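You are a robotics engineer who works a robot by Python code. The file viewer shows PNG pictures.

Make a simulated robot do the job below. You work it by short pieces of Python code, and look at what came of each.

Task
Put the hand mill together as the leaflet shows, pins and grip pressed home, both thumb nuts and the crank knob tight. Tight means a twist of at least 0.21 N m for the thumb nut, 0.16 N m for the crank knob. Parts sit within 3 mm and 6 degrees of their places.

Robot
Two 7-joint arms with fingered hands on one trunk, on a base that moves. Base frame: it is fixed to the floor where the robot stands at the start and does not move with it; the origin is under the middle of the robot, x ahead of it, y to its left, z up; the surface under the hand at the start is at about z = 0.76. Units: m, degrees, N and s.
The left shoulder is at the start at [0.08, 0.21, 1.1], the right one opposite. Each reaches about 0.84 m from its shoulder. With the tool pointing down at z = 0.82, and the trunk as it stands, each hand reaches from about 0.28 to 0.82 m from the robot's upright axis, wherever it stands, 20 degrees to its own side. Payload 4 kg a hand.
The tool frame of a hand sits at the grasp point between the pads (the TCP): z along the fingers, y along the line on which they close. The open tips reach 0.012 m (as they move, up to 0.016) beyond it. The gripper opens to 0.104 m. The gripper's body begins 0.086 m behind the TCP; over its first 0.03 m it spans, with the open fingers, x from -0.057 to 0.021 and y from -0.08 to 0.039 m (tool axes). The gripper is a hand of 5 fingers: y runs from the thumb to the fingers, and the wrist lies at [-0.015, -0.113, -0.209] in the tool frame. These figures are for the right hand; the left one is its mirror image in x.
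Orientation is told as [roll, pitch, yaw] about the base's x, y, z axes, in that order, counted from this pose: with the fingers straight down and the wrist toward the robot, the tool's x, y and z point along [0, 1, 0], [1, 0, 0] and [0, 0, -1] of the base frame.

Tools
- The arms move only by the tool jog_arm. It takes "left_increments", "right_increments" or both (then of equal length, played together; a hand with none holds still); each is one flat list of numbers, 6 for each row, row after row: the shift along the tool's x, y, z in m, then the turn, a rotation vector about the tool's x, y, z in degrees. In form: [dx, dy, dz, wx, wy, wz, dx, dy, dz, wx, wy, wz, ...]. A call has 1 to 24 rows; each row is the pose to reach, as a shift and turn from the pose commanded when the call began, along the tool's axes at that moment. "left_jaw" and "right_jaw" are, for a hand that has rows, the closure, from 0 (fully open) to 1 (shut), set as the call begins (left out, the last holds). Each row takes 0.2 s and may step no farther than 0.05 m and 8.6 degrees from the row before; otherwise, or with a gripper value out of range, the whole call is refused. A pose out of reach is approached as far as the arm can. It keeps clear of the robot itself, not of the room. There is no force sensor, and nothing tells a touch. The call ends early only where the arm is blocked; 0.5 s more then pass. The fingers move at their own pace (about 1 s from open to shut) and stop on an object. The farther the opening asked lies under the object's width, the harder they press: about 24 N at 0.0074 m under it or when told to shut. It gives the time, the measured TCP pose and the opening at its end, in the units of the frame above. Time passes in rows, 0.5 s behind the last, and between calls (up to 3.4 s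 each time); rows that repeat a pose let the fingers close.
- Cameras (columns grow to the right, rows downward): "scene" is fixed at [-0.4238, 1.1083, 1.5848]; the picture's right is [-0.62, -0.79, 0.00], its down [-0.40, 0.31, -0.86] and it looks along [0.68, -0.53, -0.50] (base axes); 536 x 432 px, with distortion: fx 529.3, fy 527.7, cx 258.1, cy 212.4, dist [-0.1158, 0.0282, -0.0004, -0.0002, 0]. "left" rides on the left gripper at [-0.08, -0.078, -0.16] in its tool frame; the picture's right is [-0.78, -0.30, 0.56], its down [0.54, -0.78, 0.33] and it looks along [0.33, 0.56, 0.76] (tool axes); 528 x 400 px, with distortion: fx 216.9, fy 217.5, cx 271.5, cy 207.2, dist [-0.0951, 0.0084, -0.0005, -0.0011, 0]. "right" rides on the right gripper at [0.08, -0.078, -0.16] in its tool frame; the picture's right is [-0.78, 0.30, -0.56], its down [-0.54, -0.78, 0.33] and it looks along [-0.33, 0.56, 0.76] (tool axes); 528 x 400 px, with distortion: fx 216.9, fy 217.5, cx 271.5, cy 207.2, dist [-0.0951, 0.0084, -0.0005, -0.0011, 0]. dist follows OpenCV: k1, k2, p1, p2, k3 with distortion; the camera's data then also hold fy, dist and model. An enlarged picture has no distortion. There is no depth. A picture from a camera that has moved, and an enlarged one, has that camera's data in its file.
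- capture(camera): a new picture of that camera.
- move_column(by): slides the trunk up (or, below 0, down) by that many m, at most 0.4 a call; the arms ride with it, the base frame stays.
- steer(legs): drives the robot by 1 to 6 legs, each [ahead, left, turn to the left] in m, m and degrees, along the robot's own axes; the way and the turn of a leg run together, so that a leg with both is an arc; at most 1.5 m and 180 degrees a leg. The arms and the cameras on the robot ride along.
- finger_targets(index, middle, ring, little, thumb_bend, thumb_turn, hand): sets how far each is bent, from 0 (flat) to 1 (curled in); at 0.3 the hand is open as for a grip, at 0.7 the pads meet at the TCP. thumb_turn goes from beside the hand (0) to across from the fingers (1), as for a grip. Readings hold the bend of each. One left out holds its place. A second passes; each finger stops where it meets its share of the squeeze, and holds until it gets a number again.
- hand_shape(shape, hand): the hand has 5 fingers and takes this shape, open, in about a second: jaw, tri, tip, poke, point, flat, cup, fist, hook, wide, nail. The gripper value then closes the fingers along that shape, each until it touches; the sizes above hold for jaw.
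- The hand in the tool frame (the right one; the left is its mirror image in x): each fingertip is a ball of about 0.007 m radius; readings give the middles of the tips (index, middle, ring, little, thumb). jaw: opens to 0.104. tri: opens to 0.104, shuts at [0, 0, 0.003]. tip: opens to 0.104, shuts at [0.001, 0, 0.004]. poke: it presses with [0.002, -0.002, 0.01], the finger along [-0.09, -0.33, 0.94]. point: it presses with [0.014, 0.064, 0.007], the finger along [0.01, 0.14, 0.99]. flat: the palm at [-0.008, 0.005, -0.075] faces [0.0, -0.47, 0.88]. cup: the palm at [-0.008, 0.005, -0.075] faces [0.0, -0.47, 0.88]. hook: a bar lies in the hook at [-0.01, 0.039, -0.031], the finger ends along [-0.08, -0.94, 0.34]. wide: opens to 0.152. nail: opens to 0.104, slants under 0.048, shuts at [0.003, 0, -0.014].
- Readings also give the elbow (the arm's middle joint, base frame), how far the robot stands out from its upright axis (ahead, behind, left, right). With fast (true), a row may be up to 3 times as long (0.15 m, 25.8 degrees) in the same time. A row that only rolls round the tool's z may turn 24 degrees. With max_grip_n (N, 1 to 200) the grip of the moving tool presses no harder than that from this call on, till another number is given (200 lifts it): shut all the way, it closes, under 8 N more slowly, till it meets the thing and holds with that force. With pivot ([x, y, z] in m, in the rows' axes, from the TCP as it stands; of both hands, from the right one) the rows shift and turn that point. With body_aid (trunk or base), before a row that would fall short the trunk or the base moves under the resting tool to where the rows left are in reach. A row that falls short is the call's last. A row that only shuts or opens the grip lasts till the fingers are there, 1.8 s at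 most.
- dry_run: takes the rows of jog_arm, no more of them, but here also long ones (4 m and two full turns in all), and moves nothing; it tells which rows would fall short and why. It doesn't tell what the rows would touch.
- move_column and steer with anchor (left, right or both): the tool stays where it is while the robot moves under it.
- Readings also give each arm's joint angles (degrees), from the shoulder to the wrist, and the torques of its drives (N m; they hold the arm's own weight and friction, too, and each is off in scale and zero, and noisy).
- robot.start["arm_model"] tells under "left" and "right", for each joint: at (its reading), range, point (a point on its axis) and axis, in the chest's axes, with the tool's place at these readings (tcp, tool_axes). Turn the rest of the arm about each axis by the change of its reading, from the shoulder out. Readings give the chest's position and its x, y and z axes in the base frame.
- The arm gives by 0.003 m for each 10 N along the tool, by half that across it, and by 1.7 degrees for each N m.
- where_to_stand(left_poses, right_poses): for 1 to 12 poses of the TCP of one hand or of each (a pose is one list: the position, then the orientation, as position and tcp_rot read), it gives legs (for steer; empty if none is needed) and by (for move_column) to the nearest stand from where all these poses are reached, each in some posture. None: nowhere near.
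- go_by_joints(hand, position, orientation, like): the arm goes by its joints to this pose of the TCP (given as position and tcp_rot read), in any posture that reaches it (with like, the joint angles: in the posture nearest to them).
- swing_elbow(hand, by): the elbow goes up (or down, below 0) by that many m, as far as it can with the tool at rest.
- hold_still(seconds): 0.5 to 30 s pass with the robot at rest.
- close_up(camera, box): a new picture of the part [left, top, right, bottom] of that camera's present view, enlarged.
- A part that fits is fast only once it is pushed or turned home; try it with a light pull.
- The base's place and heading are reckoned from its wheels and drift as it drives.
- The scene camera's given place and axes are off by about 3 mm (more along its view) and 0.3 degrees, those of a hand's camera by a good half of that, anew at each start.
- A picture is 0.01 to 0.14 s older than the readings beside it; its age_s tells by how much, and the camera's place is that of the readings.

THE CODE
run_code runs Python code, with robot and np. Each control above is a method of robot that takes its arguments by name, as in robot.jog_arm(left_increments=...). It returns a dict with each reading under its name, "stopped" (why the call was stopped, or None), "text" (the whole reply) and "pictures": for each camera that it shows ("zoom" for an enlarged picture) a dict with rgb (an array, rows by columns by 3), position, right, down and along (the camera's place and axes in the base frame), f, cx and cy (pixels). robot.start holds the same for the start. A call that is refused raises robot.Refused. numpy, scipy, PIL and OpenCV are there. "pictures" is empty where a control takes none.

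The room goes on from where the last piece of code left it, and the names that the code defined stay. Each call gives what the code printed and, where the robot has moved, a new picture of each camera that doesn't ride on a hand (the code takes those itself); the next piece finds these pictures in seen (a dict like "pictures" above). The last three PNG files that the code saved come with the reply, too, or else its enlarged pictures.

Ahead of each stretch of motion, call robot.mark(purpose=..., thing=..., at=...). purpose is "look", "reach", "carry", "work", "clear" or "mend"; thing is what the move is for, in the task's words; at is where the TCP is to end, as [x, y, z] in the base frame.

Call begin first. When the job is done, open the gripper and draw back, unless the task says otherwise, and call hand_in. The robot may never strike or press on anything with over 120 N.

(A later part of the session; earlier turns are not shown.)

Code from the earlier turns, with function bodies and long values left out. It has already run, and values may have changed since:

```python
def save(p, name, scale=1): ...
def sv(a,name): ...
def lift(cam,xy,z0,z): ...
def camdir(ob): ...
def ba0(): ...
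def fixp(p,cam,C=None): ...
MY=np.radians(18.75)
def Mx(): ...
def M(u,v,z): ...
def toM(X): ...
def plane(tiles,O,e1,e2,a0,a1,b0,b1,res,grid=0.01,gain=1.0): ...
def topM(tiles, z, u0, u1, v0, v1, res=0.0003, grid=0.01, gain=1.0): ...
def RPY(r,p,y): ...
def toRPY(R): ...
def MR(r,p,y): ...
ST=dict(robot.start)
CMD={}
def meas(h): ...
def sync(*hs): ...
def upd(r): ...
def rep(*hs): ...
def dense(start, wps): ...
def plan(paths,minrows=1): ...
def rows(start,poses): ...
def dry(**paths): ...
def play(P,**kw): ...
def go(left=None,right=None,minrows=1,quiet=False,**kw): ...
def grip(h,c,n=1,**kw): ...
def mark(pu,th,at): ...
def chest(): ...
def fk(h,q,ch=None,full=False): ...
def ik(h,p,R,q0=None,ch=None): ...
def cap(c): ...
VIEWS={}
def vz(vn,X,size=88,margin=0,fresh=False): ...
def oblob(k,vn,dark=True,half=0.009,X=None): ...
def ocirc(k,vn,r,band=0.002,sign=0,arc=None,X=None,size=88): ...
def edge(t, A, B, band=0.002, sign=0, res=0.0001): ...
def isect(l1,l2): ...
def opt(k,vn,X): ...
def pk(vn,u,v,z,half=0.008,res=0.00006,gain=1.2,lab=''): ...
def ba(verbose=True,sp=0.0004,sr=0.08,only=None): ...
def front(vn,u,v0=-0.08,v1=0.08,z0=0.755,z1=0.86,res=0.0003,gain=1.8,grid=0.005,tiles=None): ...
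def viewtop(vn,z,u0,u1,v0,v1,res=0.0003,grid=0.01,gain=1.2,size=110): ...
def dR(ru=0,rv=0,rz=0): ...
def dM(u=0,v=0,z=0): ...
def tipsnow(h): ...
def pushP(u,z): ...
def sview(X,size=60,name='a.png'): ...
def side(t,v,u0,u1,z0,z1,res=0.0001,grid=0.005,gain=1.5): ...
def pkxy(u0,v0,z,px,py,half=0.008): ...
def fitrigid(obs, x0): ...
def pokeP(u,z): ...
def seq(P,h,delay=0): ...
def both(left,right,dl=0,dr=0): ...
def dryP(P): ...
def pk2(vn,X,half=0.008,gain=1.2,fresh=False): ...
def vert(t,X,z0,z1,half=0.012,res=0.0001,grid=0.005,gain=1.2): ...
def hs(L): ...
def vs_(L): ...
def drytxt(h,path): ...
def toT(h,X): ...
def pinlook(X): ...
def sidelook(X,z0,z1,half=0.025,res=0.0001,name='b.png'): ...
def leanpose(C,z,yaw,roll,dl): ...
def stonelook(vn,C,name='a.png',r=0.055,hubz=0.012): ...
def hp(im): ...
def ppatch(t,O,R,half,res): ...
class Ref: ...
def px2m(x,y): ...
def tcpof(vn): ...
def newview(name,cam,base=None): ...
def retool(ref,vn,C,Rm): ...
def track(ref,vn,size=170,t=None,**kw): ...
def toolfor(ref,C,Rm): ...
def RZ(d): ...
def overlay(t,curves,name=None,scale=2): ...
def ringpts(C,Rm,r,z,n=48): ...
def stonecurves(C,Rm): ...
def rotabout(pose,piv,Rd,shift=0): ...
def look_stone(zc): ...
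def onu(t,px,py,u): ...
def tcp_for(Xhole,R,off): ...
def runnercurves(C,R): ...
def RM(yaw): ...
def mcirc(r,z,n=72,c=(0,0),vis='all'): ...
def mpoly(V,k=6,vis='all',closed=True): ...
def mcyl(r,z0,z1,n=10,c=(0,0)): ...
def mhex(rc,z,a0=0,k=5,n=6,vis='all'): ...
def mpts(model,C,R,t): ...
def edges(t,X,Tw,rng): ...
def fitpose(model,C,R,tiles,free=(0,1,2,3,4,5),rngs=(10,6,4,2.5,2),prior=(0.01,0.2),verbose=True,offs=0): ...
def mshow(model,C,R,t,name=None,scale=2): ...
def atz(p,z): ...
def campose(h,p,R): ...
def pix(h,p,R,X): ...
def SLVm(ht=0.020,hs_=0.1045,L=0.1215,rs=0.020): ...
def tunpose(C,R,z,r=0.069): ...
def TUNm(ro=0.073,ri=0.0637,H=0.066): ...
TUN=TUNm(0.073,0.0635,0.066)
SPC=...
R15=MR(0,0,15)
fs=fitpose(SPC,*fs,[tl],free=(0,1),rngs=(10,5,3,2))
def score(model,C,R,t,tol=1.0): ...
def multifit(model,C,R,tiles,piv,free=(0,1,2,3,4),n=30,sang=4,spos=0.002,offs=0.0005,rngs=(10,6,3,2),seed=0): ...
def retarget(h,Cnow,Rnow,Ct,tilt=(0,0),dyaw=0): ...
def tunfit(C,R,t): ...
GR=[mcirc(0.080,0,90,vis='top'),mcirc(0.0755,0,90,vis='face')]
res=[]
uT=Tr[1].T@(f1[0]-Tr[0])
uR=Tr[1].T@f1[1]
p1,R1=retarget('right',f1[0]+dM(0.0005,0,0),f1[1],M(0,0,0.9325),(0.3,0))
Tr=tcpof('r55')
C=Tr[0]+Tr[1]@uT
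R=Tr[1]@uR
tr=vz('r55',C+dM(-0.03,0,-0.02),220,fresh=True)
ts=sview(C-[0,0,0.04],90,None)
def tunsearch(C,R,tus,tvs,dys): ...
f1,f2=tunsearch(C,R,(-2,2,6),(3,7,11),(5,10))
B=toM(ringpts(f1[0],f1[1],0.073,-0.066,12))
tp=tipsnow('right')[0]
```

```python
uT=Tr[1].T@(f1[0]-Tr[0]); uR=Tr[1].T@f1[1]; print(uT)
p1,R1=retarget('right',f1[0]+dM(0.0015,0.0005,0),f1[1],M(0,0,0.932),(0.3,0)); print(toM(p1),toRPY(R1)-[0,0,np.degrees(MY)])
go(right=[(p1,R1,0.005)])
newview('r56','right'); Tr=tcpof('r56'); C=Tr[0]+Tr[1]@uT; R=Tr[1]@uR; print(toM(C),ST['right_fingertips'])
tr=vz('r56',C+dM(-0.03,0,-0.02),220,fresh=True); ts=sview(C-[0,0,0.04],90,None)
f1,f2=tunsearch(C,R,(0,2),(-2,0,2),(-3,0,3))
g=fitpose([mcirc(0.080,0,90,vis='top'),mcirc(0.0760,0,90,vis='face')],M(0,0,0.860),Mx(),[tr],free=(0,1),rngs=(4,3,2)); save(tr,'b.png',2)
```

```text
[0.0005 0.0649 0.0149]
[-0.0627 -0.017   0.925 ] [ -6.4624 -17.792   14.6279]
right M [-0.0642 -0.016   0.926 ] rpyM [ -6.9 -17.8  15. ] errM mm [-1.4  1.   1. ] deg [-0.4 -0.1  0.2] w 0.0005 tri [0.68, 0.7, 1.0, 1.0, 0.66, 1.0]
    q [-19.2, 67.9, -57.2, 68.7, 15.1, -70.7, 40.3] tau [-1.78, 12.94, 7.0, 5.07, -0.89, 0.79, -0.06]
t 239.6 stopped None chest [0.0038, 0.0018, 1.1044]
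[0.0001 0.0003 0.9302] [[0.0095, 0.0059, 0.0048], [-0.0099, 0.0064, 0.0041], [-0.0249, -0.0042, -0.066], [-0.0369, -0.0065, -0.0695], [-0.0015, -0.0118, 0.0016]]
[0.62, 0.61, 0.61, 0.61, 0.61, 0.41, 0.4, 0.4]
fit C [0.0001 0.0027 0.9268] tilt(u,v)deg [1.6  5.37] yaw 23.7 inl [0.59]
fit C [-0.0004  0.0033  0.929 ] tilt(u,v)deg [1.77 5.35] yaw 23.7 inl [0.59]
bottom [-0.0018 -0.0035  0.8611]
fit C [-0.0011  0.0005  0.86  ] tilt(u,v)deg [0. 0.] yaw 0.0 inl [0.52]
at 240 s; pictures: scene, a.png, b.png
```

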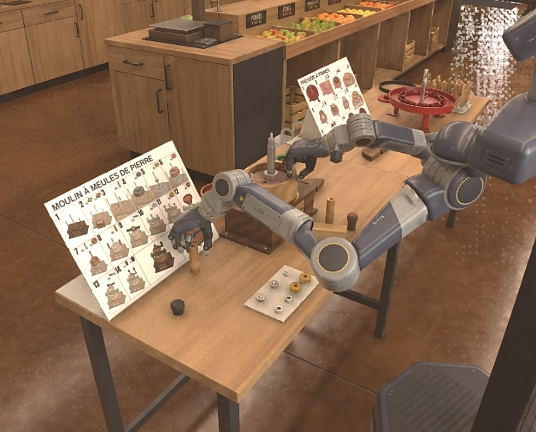

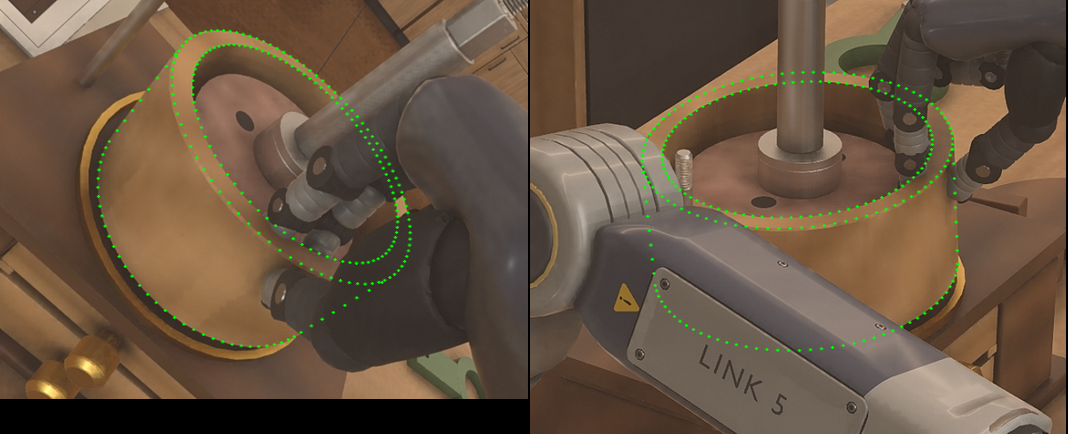

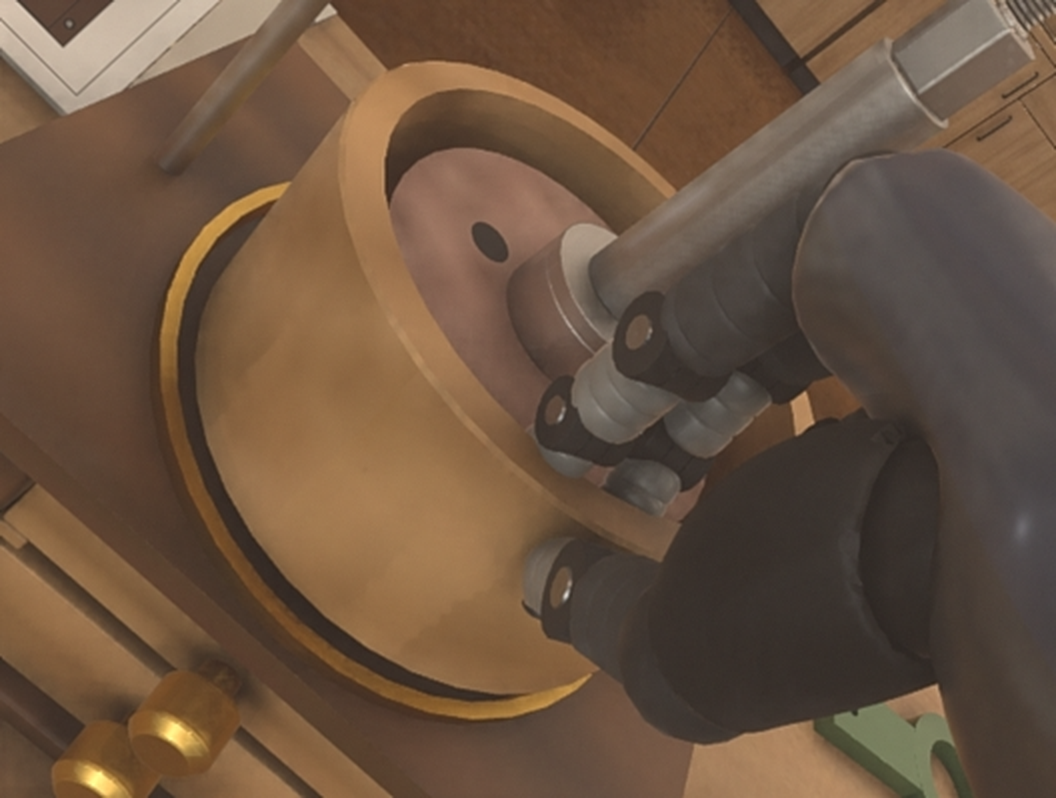

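```python
uT=Tr[1].T@(f1[0]-Tr[0]); uR=Tr[1].T@f1[1]
p1,R1=retarget('right',M(0.0012,0.0022,0.9275),f1[1],M(0.0017,0.0023,0.9238),(1.4,1.8)); print(toM(p1),toRPY(R1)-[0,0,np.degrees(MY)])
go(right=[(p1,R1,0.005)])
newview('r57','right'); Tr=tcpof('r57'); C=Tr[0]+Tr[1]@uT; R=Tr[1]@uR; print(toM(C),ST['right_fingertips'])
tr=vz('r57',C+dM(-0.03,0,-0.02),220,fresh=True); ts=sview(C-[0,0,0.04],90,None)
f1,f2=tunsearch(C,R,(0,2),(-1,1),(-2,2))
GR=[mcirc(0.080,0,90,vis='top'),mcirc(0.0760,0,90,vis='face')]
g=fitpose(GR,M(0,0,0.860),Mx(),[tr],free=(0,1),rngs=(4,3,2)); save(tr,'b.png',2)
```

```text
[-0.0623 -0.0166  0.9199] [ -2.8661 -18.8566  13.416 ]
right M [-0.0618 -0.0175  0.9208] rpyM [ -3.1 -18.9  13.6] errM mm [ 0.5 -0.9  0.9] deg [-0.2 -0.1  0.2] w 0.0015 tri [0.69, 0.7, 1.0, 1.0, 0.66, 1.0]
    q [-17.9, 65.8, -56.4, 69.9, 14.8, -68.1, 41.7] tau [-2.84, 13.34, 6.94, 5.36, -0.69, 0.96, -0.01]
t 241.0 stopped None chest [0.0039, 0.0017, 1.1044]
[0.0019 0.0016 0.9231] [[0.0139, 0.0051, 0.004], [-0.0099, 0.0062, 0.0043], [-0.0249, -0.0042, -0.066], [-0.0369, -0.0065, -0.0695], [-0.0007, -0.0122, 0.0034]]
[0.61, 0.61, 0.6, 0.6, 0.6, 0.46, 0.45, 0.38]
fit C [0.0008 0.0028 0.9233] tilt(u,v)deg [1.66 0.44] yaw 25.9 inl [0.55]
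fit C [-0.0009  0.0055  0.9261] tilt(u,v)deg [1.74 0.52] yaw 25.9 inl [0.56]
bottom [-0.0011  0.0023  0.8574]
fit C [-0.0005  0.0001  0.86  ] tilt(u,v)deg [0. 0.] yaw 0.0 inl [0.49]
at 241 s; pictures: scene, a.png, b.png
```

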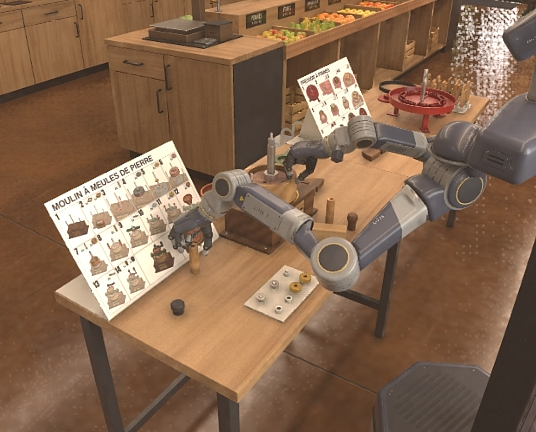

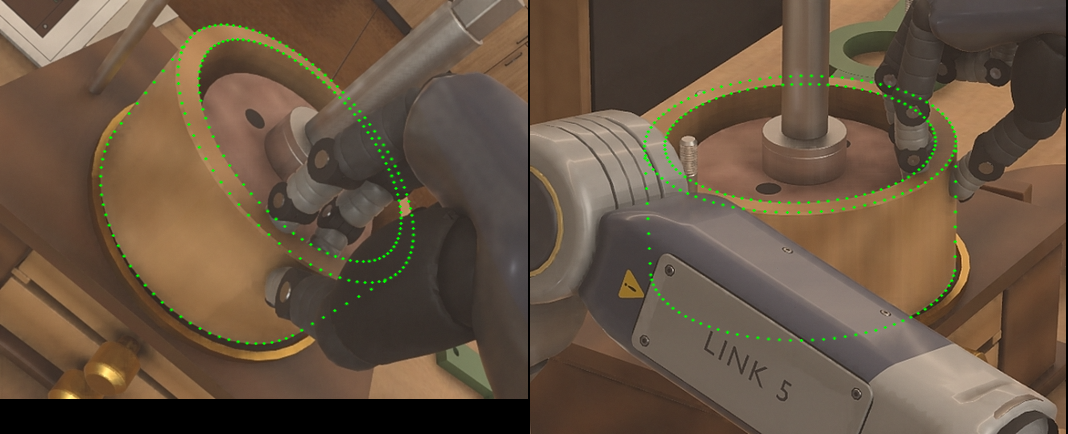

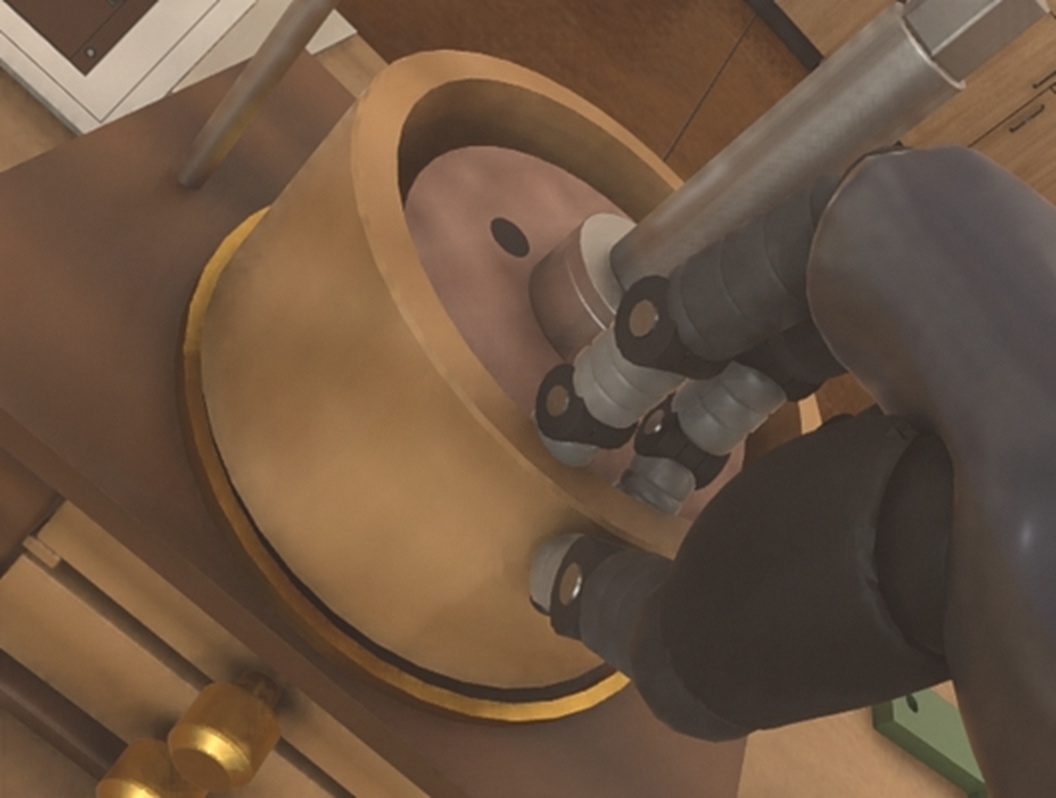

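```python
go(right=[(CMD['right'][0]+dM(-0.0003,-0.0016,-0.001),R1,0.003)],quiet=True)
grip('right',0.72)
newview('r58','right'); Tr=tcpof('r58'); C=M(0,0,0.9208); R=Mx()
tr=vz('r58',C+dM(-0.03,0,-0.02),220,fresh=True); ts=sview(C-[0,0,0.04],90,None)
f1,f2=tunsearch(C,R,(0,1),(-1,1),(0,))
g=fitpose(GR,M(0,0,0.860),Mx(),[tr],free=(0,1),rngs=(4,3,2)); save(tr,'b.png',2)
```

```text
right M [-0.0633 -0.0182  0.9198] rpyM [ -2.8 -18.7  13.6] errM mm [-0.8 -0.   0.9] deg [0.  0.2 0.3] w 0.0282 tri [0.58, 0.59, 0.96, 0.97, 0.59, 1.0]
    q [-17.6, 65.6, -56.2, 70.2, 15.1, -68.1, 41.7] tau [-1.7, 11.69, 6.24, 4.84, -0.48, 0.59, -0.14]
t 243.3 stopped None chest [0.0036, 0.0017, 1.1044]
    tips [[0.0094, 0.0211, 0.0038], [-0.0094, 0.021, 0.0043], [-0.0256, -0.006, -0.0568], [-0.037, -0.0081, -0.062], [0.0, -0.0227, 0.0027]]
[0.57, 0.56, 0.56, 0.55]
fit C [-0.0047  0.0009  0.9217] tilt(u,v)deg [ 0.48 -0.5 ] yaw 0.0 inl [0.47]
fit C [-0.0057  0.0082  0.9254] tilt(u,v)deg [ 0.12 -0.16] yaw -0.0 inl [0.58]
bottom [-0.0052  0.0014  0.8557]
fit C [-0.0008 -0.0003  0.86  ] tilt(u,v)deg [0. 0.] yaw 0.0 inl [0.49]
at 243 s; pictures: scene, a.png, b.png
```

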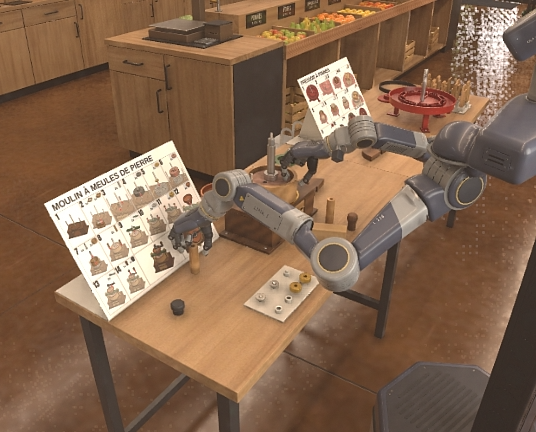

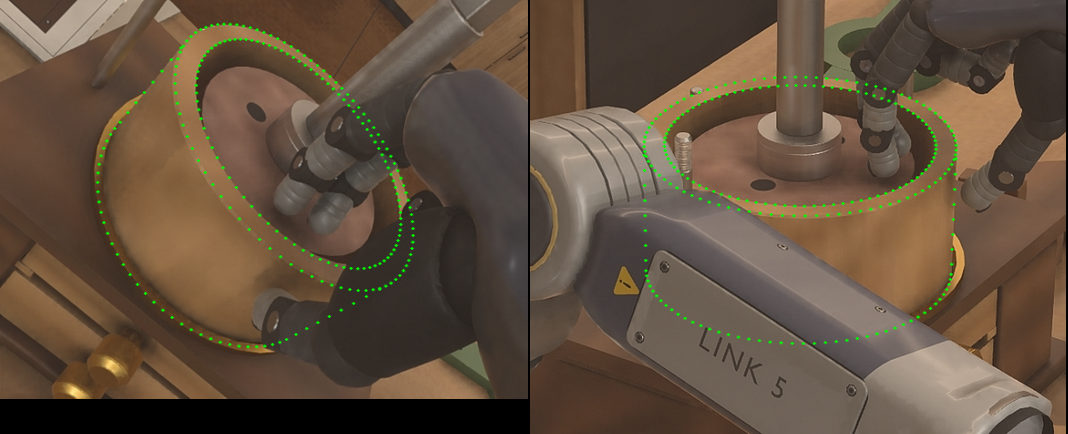

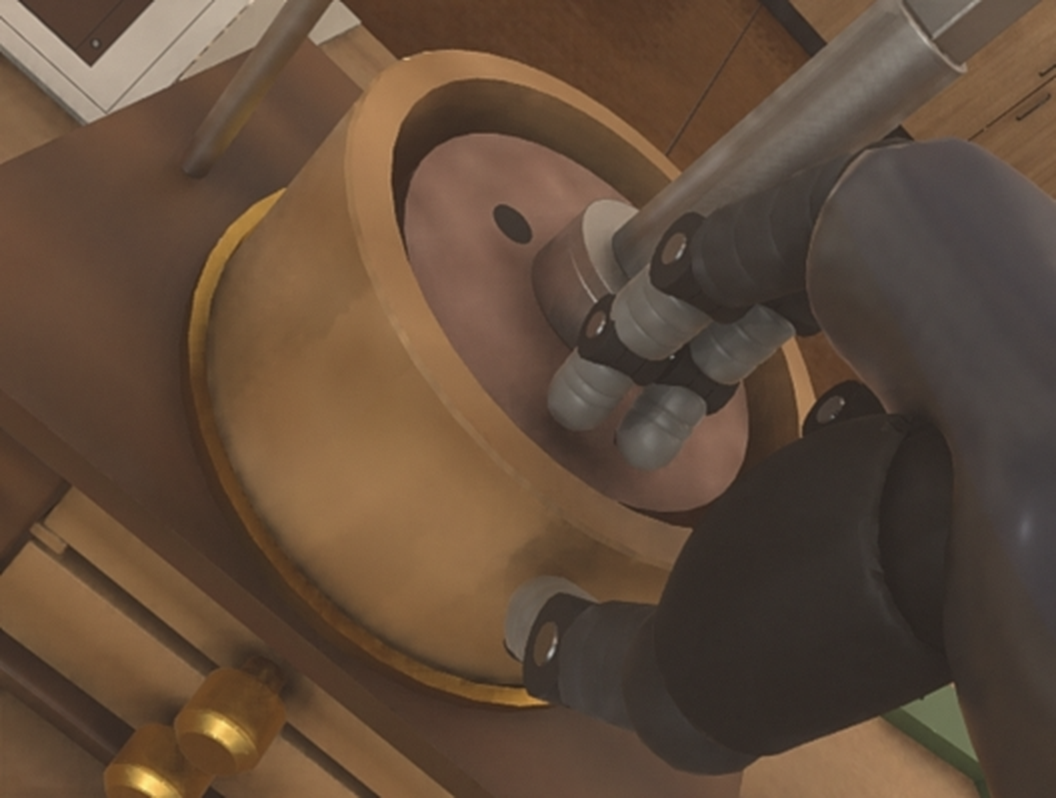

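```python
TT=[mcirc(0.0725,0,120,vis='top'),mcirc(0.0635,0,120,vis='face')]
for t in (tr,ts):
    a=fitpose(TT,M(-0.002,0,0.9208),Mx(),[t],free=(0,1),rngs=(6,4,3,2))
    b=fitpose([mcirc(0.0548,0,120,vis='face'),mcirc(0.0059,0,24,(0,0.029),'face'),mcirc(0.02,0.0185,48,vis='top')],M(0,0,0.9103),Mx(),[t],free=(0,1),rngs=(4,3,2))
    g=fitpose([mcirc(0.080,0,120,vis='near')],M(0,0,0.860),Mx(),[t],free=(0,1),rngs=(3,2))
im=[]
for t in (tr,ts):
    a=topM([t],0.9208,-0.085,0.085,-0.085,0.085,0.00025,0.01,1.3); im.append(a)
sv(hs(im),'a.png')
sv(topM([tr],0.860,-0.09,0.05,-0.06,0.09,0.00018,0.01,1.5),'b.png')
```

```text
fit C [-0.0026  0.0012  0.9208] tilt(u,v)deg [0. 0.] yaw 0.0 inl [0.63]
fit C [-0.0016  0.0005  0.9103] tilt(u,v)deg [0. 0.] yaw 0.0 inl [0.44]
fit C [-0.0007 -0.0001  0.86  ] tilt(u,v)deg [0. 0.] yaw 0.0 inl [0.89]
fit C [-0.0009  0.0001  0.9208] tilt(u,v)deg [0. 0.] yaw 0.0 inl [0.59]
fit C [ 0.0004 -0.0005  0.9103] tilt(u,v)deg [0. 0.] yaw 0.0 inl [0.54]
fit C [-0.     -0.0003  0.86  ] tilt(u,v)deg [0. 0.] yaw 0.0 inl [0.34]
at 243 s; pictures: a.png, b.png
```

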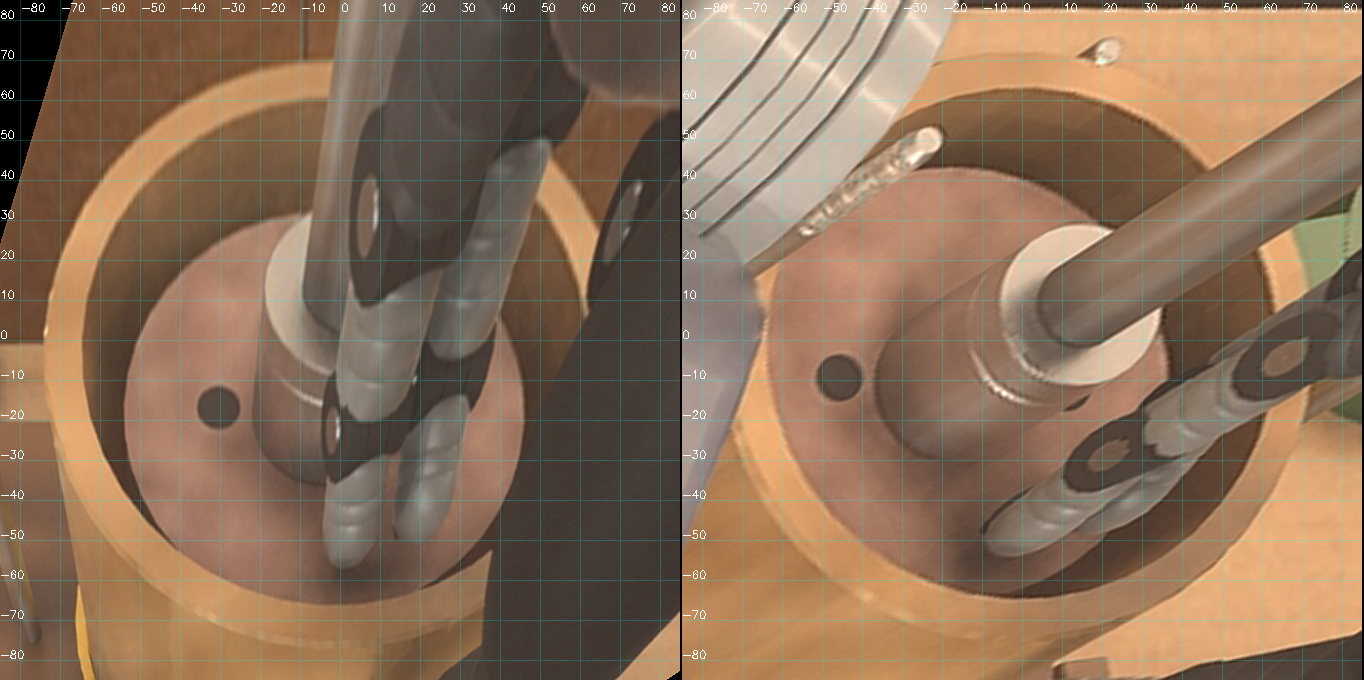

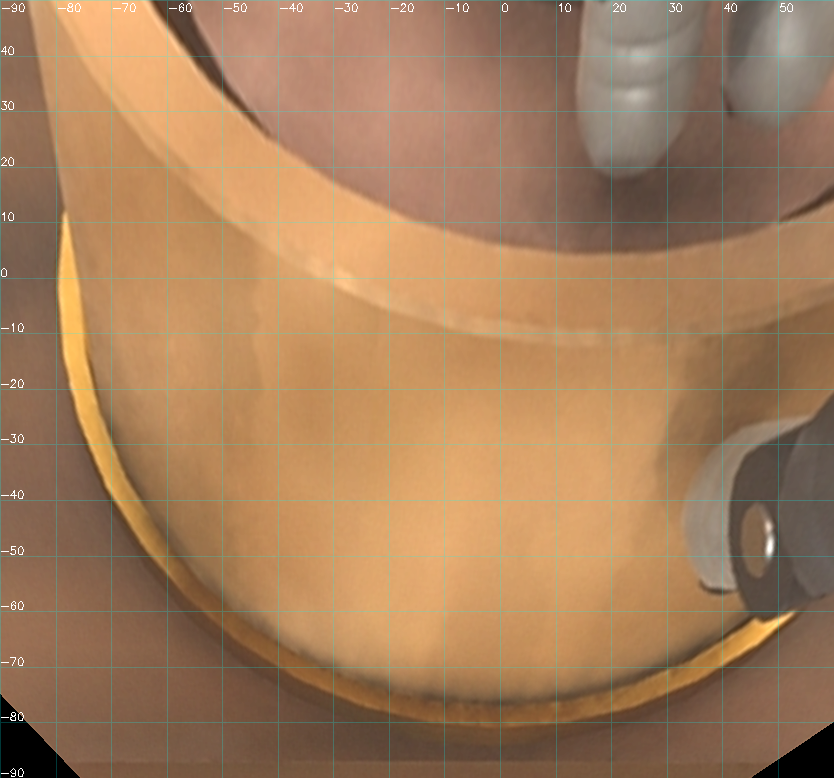

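```python
mark('reach','left wooden spacer',CMD['left'][0])
grip('left',1.0,max_grip_n=7)
newview('l59','left'); Tl=tcpof('l59'); tl=vz('l59',M(0.036,0.305,0.82),130,fresh=True)
fs=fitpose(SPC,*fs,[tl],free=(0,1,3,4),rngs=(6,3,2),prior=(0.002,0.05)); spT=Tl[1].T@(fs[0]-Tl[0]); spR=Tl[1].T@fs[1]; print(spT)
mshow(SPC,*fs,tl,'a.png')
R5=MR(0,0,5); R10=MR(0,0,10)
p=CMD['left'][0]; q=CMD['right'][0]
pathL=[(p+[0,0,0.012],R15,0.006,0.004),(M(0.02,0.27,0.96),R15,0.035,0.05),(M(0.0,0.16,1.043),R5,0.035,0.03),(tcp_for(M(0,0.098,1.054),R5,spT),R5,0.025)]
pathR=[(q+[0,0,0.035],CMD['right'][1],0.02,0.015),(M(-0.125,-0.07,0.945),MR(0,-8,12),0.035,0.03),(M(-0.143,-0.103,0.875),R10,0.03)]
print(drytxt('left',pathL),drytxt('right',pathR))
```

```text
left M [0.0377 0.3046 0.8275] rpyM [ 0.1 -0.1 15.1] errM mm [-0.3 -0.6 -0.5] deg [ 0.1 -0.1  0.1] w 0.0177 tri [0.67, 0.66, 0.95, 0.96, 0.59, 1.0]
    q [70.8, 63.8, -63.5, 68.9, 41.2, -67.8, 22.9] tau [0.67, 14.48, 3.44, 4.45, -0.12, 0.45, -0.29]
t 245.0 stopped None chest [0.0036, 0.0017, 1.1044]
    tips [[-0.0088, 0.0098, 0.0042], [0.009, 0.0133, 0.0038], [0.0253, -0.0068, -0.0561], [0.0366, -0.0083, -0.0616], [0.0002, -0.0215, 0.0029]]
fit C [0.0382 0.3044 0.8395] tilt(u,v)deg [1.62 0.02] yaw -0.0 inl [0.32]
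[ 0.0012  0.0004 -0.0126]
every row is in reach every row is in reach
at 245 s; pictures: scene, a.png
```

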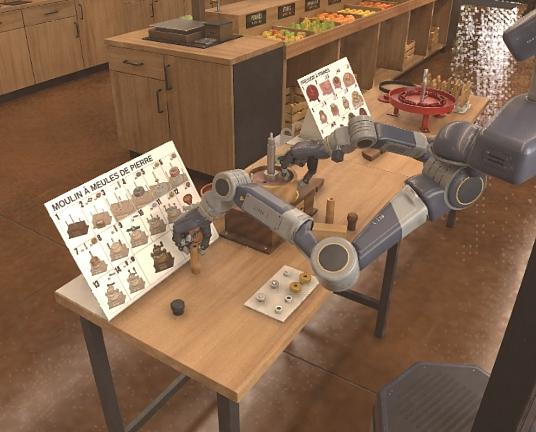

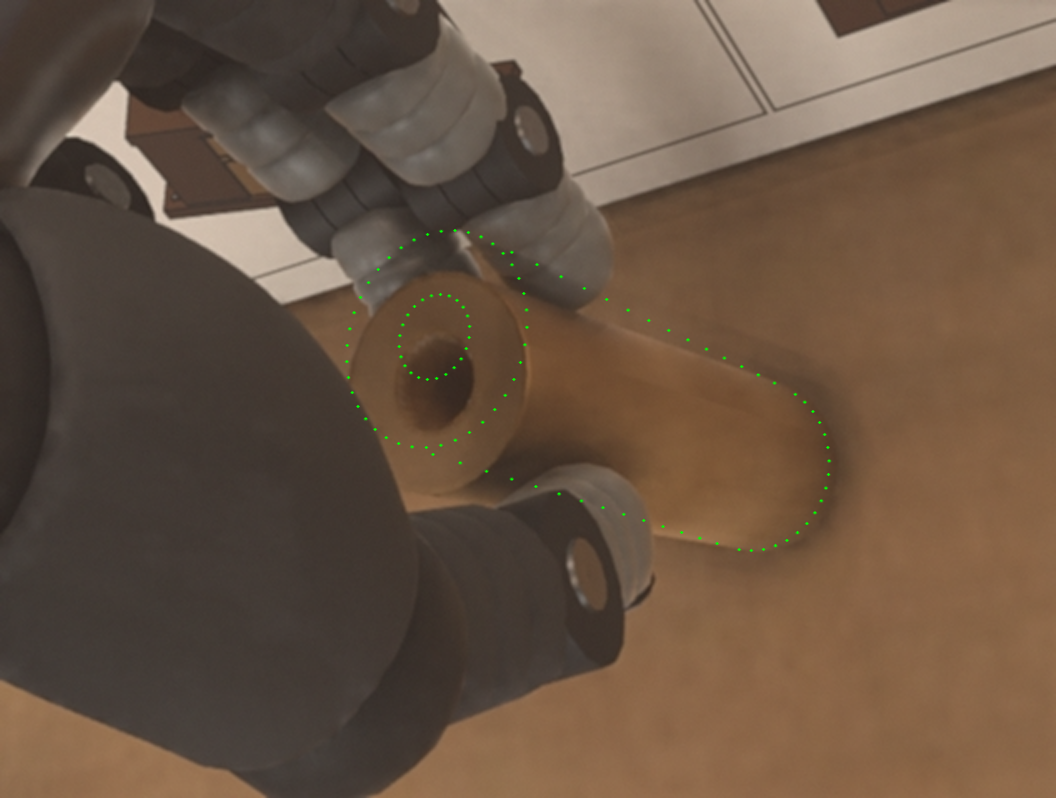

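```python
C=M(0.0335,0.3045,0.8395); R=dR(0,-2.5,0)@Mx()
fs=fitpose(SPC,C,R,[tl],free=(0,1,3,4),rngs=(12,8,5,3,2),prior=(0.002,0.05)); spT=Tl[1].T@(fs[0]-Tl[0]); spR=Tl[1].T@fs[1]; print(spT)
a=mshow(SPC,*fs,tl,None,1)
Rm=dR(0,0,-10)@Mx()@spR.T; print(toRPY(Rm)-[0,0,np.degrees(MY)])
pathL=[(p+[0,0,0.012],R15,0.006,0.004),(M(0.02,0.27,0.96),R15,0.035,0.05),(M(0.0,0.16,1.043),Rm,0.035,0.03),(tcp_for(M(0,0.098,1.054),Rm,spT),Rm,0.025)]
mark('carry','left wooden spacer',M(0,0.098,0.922))
r=play(both(pathL,pathR,1,0),right_jaw=0.56); rep()
newview('l60','left'); newview('r60','right'); Tl=tcpof('l60'); C=Tl[0]+Tl[1]@spT; R=Tl[1]@spR
tl=vz('l60',C-[0,0,0.045],130,fresh=True); ts=sview(C-[0,0,0.06],70,None)
F=[fitpose(SPC,C,R,[t],free=(0,1,2,3,4),rngs=(10,6,3,2),prior=(0.002,0.05)) for t in (tl,ts)]
sv(hs([a]+[mshow(SPC,*f,t,None,1) for f,t in zip(F,(tl,ts))]),'a.png')
save(VIEWS['r60']['fix'],'b.png',2)
```

```text
fit C [0.0333 0.3049 0.8395] tilt(u,v)deg [-1.71  1.38] yaw 0.1 inl [0.54]
[ 0.003  -0.0042 -0.0126]
[1.8348 1.2061 4.7979]
left M [0.0045 0.0963 1.0419] rpyM [1.9 1.3 4.8] errM mm [0.3 0.5 0.7] deg [ 0.1  0.1 -0. ] w 0.0156 tri [0.68, 0.66, 1.0, 1.0, 0.61, 1.0]
    q [49.7, 88.2, -55.3, 80.0, 52.7, -99.1, 39.2] tau [1.6, 13.75, 4.12, 1.95, -0.3, 0.31, -0.32]
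right M [-0.1453 -0.1034  0.8755] rpyM [ 0.1 -0.1 10.3] errM mm [-2.3 -0.4  0.5] deg [ 0.1 -0.1  0.3] w 0.0437 tri [0.52, 0.52, 0.95, 0.96, 0.53, 1.0]
    q [-5.5, 58.4, -54.0, 84.2, 27.0, -86.8, 35.8] tau [-2.05, 10.4, 6.04, 4.81, -0.23, 0.45, -0.11]
t 248.6 stopped None chest [0.0029, 0.0011, 1.1083]
fit C [0.0026 0.0963 1.0538] tilt(u,v)deg [ 1.12 -0.96] yaw -10.2 inl [0.59]
fit C [0.0012 0.0968 1.0536] tilt(u,v)deg [0.5 0.3] yaw -10.3 inl [0.72]
at 249 s; pictures: scene, a.png, b.png
```

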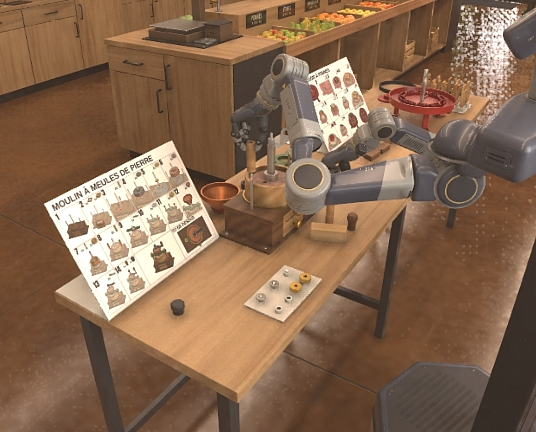

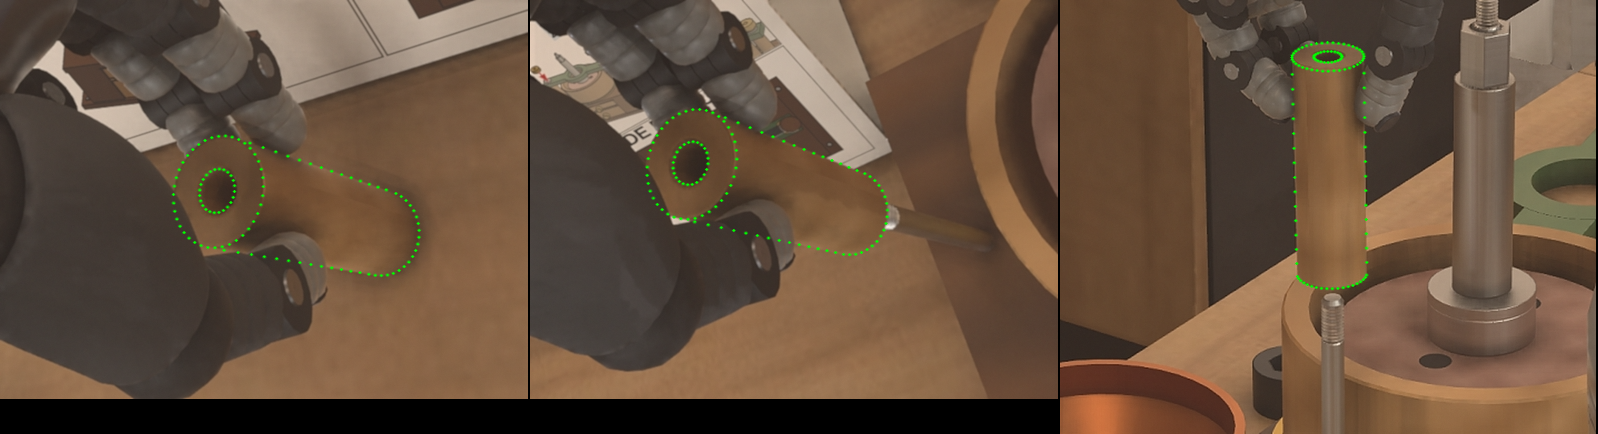

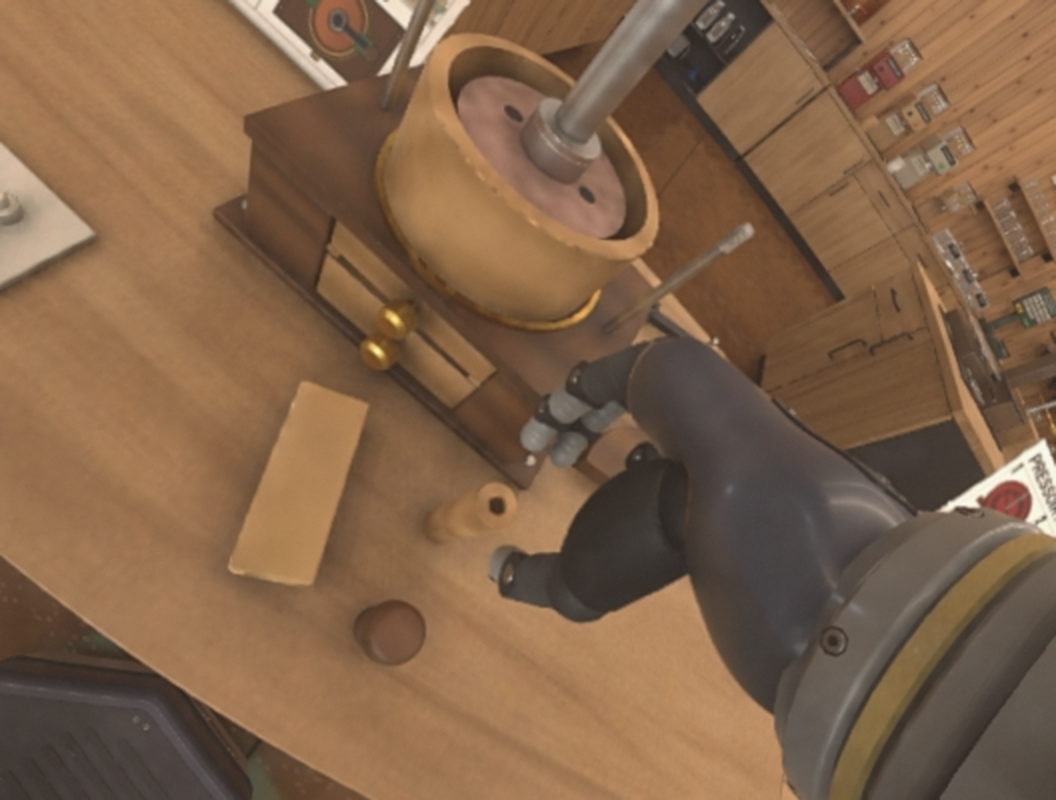

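```python
def lat_axis(t,X):
    d=np.array(X)-t['position']; d[2]=0; d/=np.linalg.norm(d); return np.cross(d,[0,0,1.])
def cyl_lat(t,X,r,z0,z1,rng=4):
    f=fitpose([mcyl(r,z0,z1,24)],atz(X,0),Mx(),[t],free=(0,1),prior=(0.0007,0.1),rngs=(rng,3,2),verbose=False)
    return (f[0]-atz(X,0))@lat_axis(t,X), score([mcyl(r,z0,z1,24)],*f,t)
def align(tiles,fits,X,L,r,z0,z1):
    A=[];b=[];c=[]
    for t,(C,R) in zip(tiles,fits):
        e=lat_axis(t,X); s,sc=cyl_lat(t,X,r,z0,z1); B=C-L*R[:,2]
        A.append((e@Mx())[:2]); b.append((B-X)@e-s); c.append(R[:,2]@e); print('  e',A[-1].round(2),'target',round(s*1e3,2),round(sc,2),'off',round(b[-1]*1e3,2),'tilt',round(np.degrees(c[-1]),2),'zb',B[2].round(4))
    A=np.array(A); o=np.linalg.lstsq(A,np.array(b),rcond=None)[0]; tl_=np.degrees(np.linalg.lstsq(A,np.array(c),rcond=None)[0]); print('offset mm',(o*1e3).round(2),'tilt',tl_.round(2)); return o,tl_
XL=M(0,0.098,0.9648)
o,tilt=align((tl,ts),F,XL,0.08,0.004,0.895,0.94)
tr=vz('r60',M(-0.143,-0.103,0.81),80,fresh=True)
fr=fitpose(SPC,M(-0.143,-0.103,0.8395),Mx(),[tr],free=(0,1),rngs=(12,8,5,3,2)); Tr=tcpof('r60'); print(toM(Tr[0])); mshow(SPC,*fr,tr,'a.png',1)
```

```text
e [ 0.83 -0.55] target 0.76 0.24 off 0.27 tilt 1.46 zb 0.9739
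  e [-0.83 -0.56] target 0.63 0.6 off -0.12 tilt -0.58 zb 0.9736
offset mm [ 0.24 -0.13] tilt [ 1.24 -0.78]
fit C [-0.1427 -0.1016  0.8395] tilt(u,v)deg [0. 0.] yaw 0.0 inl [0.6]
[-0.1445 -0.1026  0.8748]
at 249 s; pictures: a.png
```

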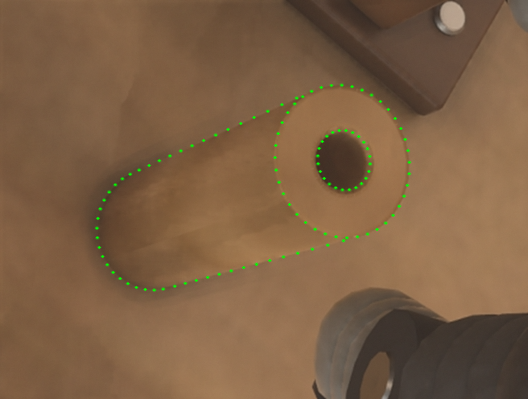

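```python
def fixpose(h,B,o,tilt,dyaw=0):
    return rotabout(CMD[h],B,dR(0,0,dyaw)@dR(tilt[1],-tilt[0],0),dM(-o[0],-o[1],0))
B=F[0][0]-0.08*F[0][1][:,2]
p1,R1=fixpose('left',B,o,tilt)
pathL=[(p1+[0,0,-0.004],R1,0.004,0.002),(p1+[0,0,-0.018],R1,0.004,0.003),(p1+[0,0,-0.108],R1,0.014,0.003),(p1+[0,0,-0.1175],R1,0.004)]
pathR=[(M(-0.1402,-0.1005,0.828),R10,0.012)]
r=play(both(pathL,pathR,0,8)); rep()
newview('l61','left'); newview('r61','right'); Tl=tcpof('l61'); Tr=tcpof('r61'); C=Tl[0]+Tl[1]@spT; R=Tl[1]@spR
tl=vz('l61',C-[0,0,0.045],130,fresh=True); ts=sview(C-[0,0,0.03],70,None); tr=vz('r61',M(-0.143,-0.103,0.82),130,fresh=True)
F=[fitpose(SPC,C,R,[t],free=(0,1,2,3,4),rngs=(10,6,3,2),prior=(0.002,0.05)) for t in (tl,ts)]
fr=fitpose(SPC,*fr,[tr],free=(0,1),rngs=(12,8,5,3,2)); print('right tool',Tr[1].T@(fr[0]-Tr[0]))
sv(hs([mshow(SPC,*f,t,None,1) for f,t in zip(F+[fr],(tl,ts,tr))]),'a.png')
```

```text
left M [0.0024 0.0964 0.9242] rpyM [1.1 0.  4.9] errM mm [-0.1 -0.5  0.4] deg [ 0.1 -0.   0.1] w 0.0159 tri [0.68, 0.66, 1.0, 1.0, 0.61, 1.0]
    q [55.2, 73.6, -65.2, 88.3, 43.6, -87.8, 43.4] tau [1.65, 13.07, 3.49, 2.3, -0.23, -0.34, -0.34]
right M [-0.1402 -0.1001  0.8282] rpyM [ 0.  -0.3 10.1] errM mm [-0.   0.4  0.2] deg [ 0.1 -0.3  0.1] w 0.044 tri [0.52, 0.53, 0.95, 0.96, 0.53, 1.0]
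    q [-5.1, 53.8, -56.8, 81.9, 23.6, -80.6, 36.2] tau [-1.11, 10.04, 6.1, 4.66, -0.44, 0.52, -0.11]
t 252.0 stopped None chest [0.0028, 0.0014, 1.1053]
fit C [0.0014 0.0985 0.9366] tilt(u,v)deg [0.18 0.1 ] yaw -10.1 inl [0.41]
fit C [0.0026 0.0923 0.9335] tilt(u,v)deg [-0.44  0.12] yaw -10.1 inl [0.73]
fit C [-0.1426 -0.1022  0.8395] tilt(u,v)deg [0. 0.] yaw 0.0 inl [0.71]
right tool [-0.0024 -0.0017 -0.011 ]
at 252 s; pictures: scene, a.png
```

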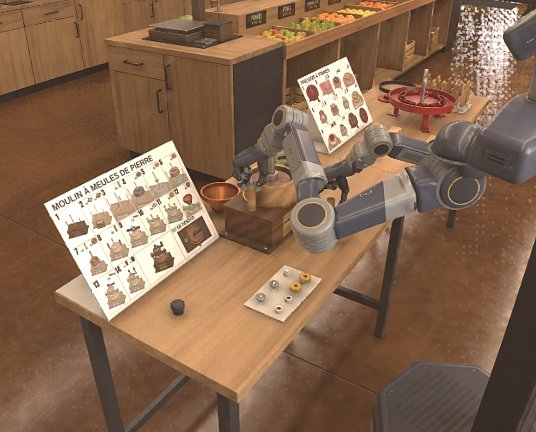

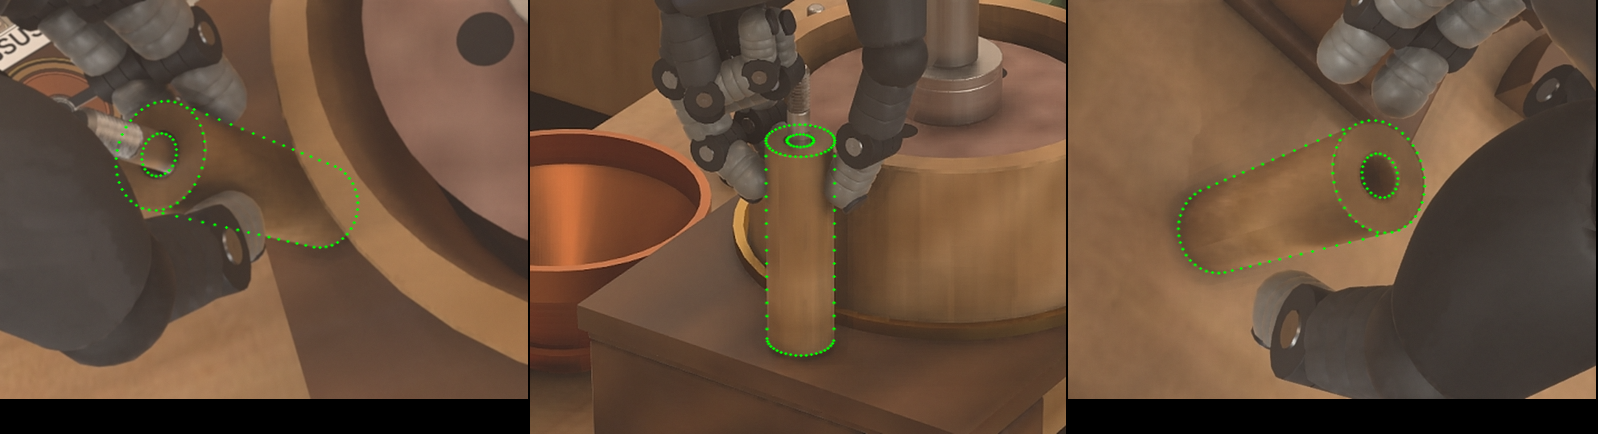

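```python
mark('clear','left wooden spacer',M(-0.17,0.21,0.93))
grip('left',0.56,max_grip_n=200)
mark('reach','right wooden spacer',CMD['right'][0])
grip('right',1.0,max_grip_n=7)
newview('r62','right'); Tr=tcpof('r62'); tr=vz('r62',M(-0.143,-0.103,0.82),130,fresh=True)
fr=fitpose(SPC,*fr,[tr],free=(0,1,3,4),rngs=(14,10,6,3,2),prior=(0.003,0.05)); spT=Tr[1].T@(fr[0]-Tr[0]); spR=Tr[1].T@fr[1]; print(spT)
mshow(SPC,*fr,tr,'a.png',1)
print({k:v for k,v in ST.items() if k not in('text','pictures')})
```

```text
left M [0.0019 0.096  0.924 ] rpyM [1.1 0.1 4.8] errM mm [-0.5 -0.9  0.2] deg [0.1 0.1 0.1] w 0.0457 tri [0.53, 0.52, 0.96, 0.97, 0.51, 1.0]
    q [55.3, 73.6, -65.2, 88.3, 43.7, -87.9, 43.4] tau [0.65, 13.85, 4.36, 2.45, -0.35, 0.27, -0.27]
t 253.7 stopped None chest [0.0022, 0.0018, 1.1047]
    tips [[-0.0088, 0.0297, 0.0034], [0.0086, 0.0304, 0.004], [0.0254, -0.0065, -0.0568], [0.036, -0.0081, -0.0626], [0.0001, -0.0311, 0.0033]]
right M [-0.1399 -0.1001  0.828 ] rpyM [-0.1 -0.1 10.1] errM mm [0.3 0.4 0. ] deg [-0.1 -0.1  0.1] w 0.0136 tri [0.66, 0.63, 0.97, 0.98, 0.64, 1.0]
    q [-5.1, 54.0, -56.7, 81.7, 23.9, -80.7, 36.1] tau [-1.67, 9.57, 5.87, 5.0, -0.29, 0.52, -0.06]
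t 255.4 stopped None chest [0.0043, 0.0017, 1.1058]
    tips [[0.009, 0.0121, 0.0045], [-0.0084, 0.0161, 0.0042], [-0.0252, -0.007, -0.0579], [-0.0357, -0.0082, -0.0636], [-0.0004, -0.0158, 0.0036]]
fit C [-0.1399 -0.1043  0.8395] tilt(u,v)deg [ 1.34 -1.12] yaw 0.0 inl [0.61]
[-0.0036  0.0003 -0.0113]
{'stopped': None, 't': 255.4, 'left_position': [0.5774, 0.3559, 0.9237], 'left_tcp_rot': [1.1, 0.1, 23.6], 'left_width': 0.0457, 'left_shape': 'tri', 'left_bend': [0.53, 0.52, 0.95, 0.97, 0.51, 1.0], 'left_fingertips': [[-0.0088, 0.0297, 0.0034], [0.0086, 0.0304, 0.004], [0.0246, -0.0065, -0.0542], [0.036, -0.0081, -0.0626], [0.0001, -0.0311, 0.0033]], 'left_joint angles': [55.3, 73.6, -65.2, 88.4, 43.7, -87.9, 43.4], 'left_joint torques': [1.01, 13.48, 4.36, 2.6, -0.4, 0.22, -0.27], 'left_elbow': [0.2255, 0.4547, 1.0104], 'right_position': [0.5058, 0.1245, 0.828], 'right_tcp_rot': [-0.1, -0.1, 28.9], 'right_width': 0.0136, 'right_shape': 'tri', 'right_bend': [0.66, 0.63, 0.97, 0.98, 0.64, 1.0], 'right_fingertips': [[0.009, 0.0121, 0.0045], [-0.0084, 0.0161, 0.0042], [-0.0252, -0.007, -0.0579], [-0.0357, -0.0082, -0.0636], [-0.0004, -0.0158, 0.0036]], 'right_joint angles': [-5.1, 54.0, -56.7, 81.7, 23.9, -80.7, 36.1], 'right_joint torques': [-1.67, 9.57, 5.87, 5.0, -0.29, 0.52, -0.06], 'right_elbow': [0.3159, -0.2015, 0.9202], 'trunk travel left (down, up)': [-0.48, 0.36], 'robot x, y, heading': [-0.0002, 0.0008, -0.1], 'stands out': [0.636, 0.27, 0.53, 0.279], 'chest position': [0.0043, 0.0017, 1.1058], 'chest axes': [[1.0, 0.0, -0.0029], [0.0, 1.0, -0.0013], [0.0029, 0.0013, 1.0]], 'arm_model': {'left': {'at': [64.92, 89.49, -28.32, 87.4, 71.8, -115.4, 9.72], 'range': [[-107.0, 107.0], [-66.0, 124.0], [-147.0, 147.0], [2.0, 147.0], [-164.0, 164.0], [-115.0, 115.0], [-172.0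, 172.0]], 'point': [[0.0767, 0.2081, 0.0706], [0.0769, 0.2083, 0.0006], [0.115, 0.2898, 0.0001], [0.1954, 0.4839, -0.0189], [0.2305, 0.4508, 0.0665], [0.3222, 0.4194, 0.2461], [0.3645, 0.4194, 0.1903]], 'axis': [[-0.0028, -0.0016, 1.0], [0.9057, -0.4239, 0.0019], [-0.4239, -0.9057, 0.0063], [0.7968, -0.3763, -0.4727], [-0.4493, 0.1541, -0.88], [-0.1349, -0.9854, -0.1037], [-0.605, -0.001, 0.7962]], 'slides': [False, False, False, False, False, False, False], 'tcp': [0.4365, 0.4046, 0.0373], 'tool_axes': [[0.0006, 1.0, 0.0016], [1.0, -0.0006, 0.004], [0.004, 0.0016, -1.0]]}, 'right': {'at': [-17.0, 94.99, -24.52, 53.55, 11.89, -112.12, 30.76], 'range': [[-107.0, 107.0], [-66.0, 124.0], [-147.0, 147.0], [2.0, 147.0], [-164.0, 164.0], [-115.0, 115.0], [-172.0, 172.0]], 'point': [[0.0767, -0.2119, 0.07], [0.0769, -0.2117, 0.0], [0.1626, -0.1855, 0.0081], [0.3666, -0.1318, 0.0089], [0.3878, -0.0867, 0.0934], [0.4705, 0.0096, 0.253], [0.5129, 0.0098, 0.1973]], 'axis': [[0.0028, 0.0016, -1.0], [0.2924, -0.9563, -0.0007], [0.9524, 0.2912, 0.0901], [0.2303, -0.8812, 0.4127], [0.4053, 0.4725, 0.7826], [0.4077, -0.8597, 0.3079], [0.6054, 0.0021, -0.7959]], 'slides': [False, False, False, False, False, False, False], 'tcp': [0.5849, 0.0252, 0.0443], 'tool_axes': [[-0.0007, 1.0, 0.0021], [1.0, 0.0007, 0.0046], [0.0046, 0.0021, -1.0]]}}, "left joints allow a turn about the tool's z of": [130.0, -120.0], "right joints allow a turn about the tool's z of": [110.0, -110.0]}
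at 255 s; pictures: scene, a.png
```

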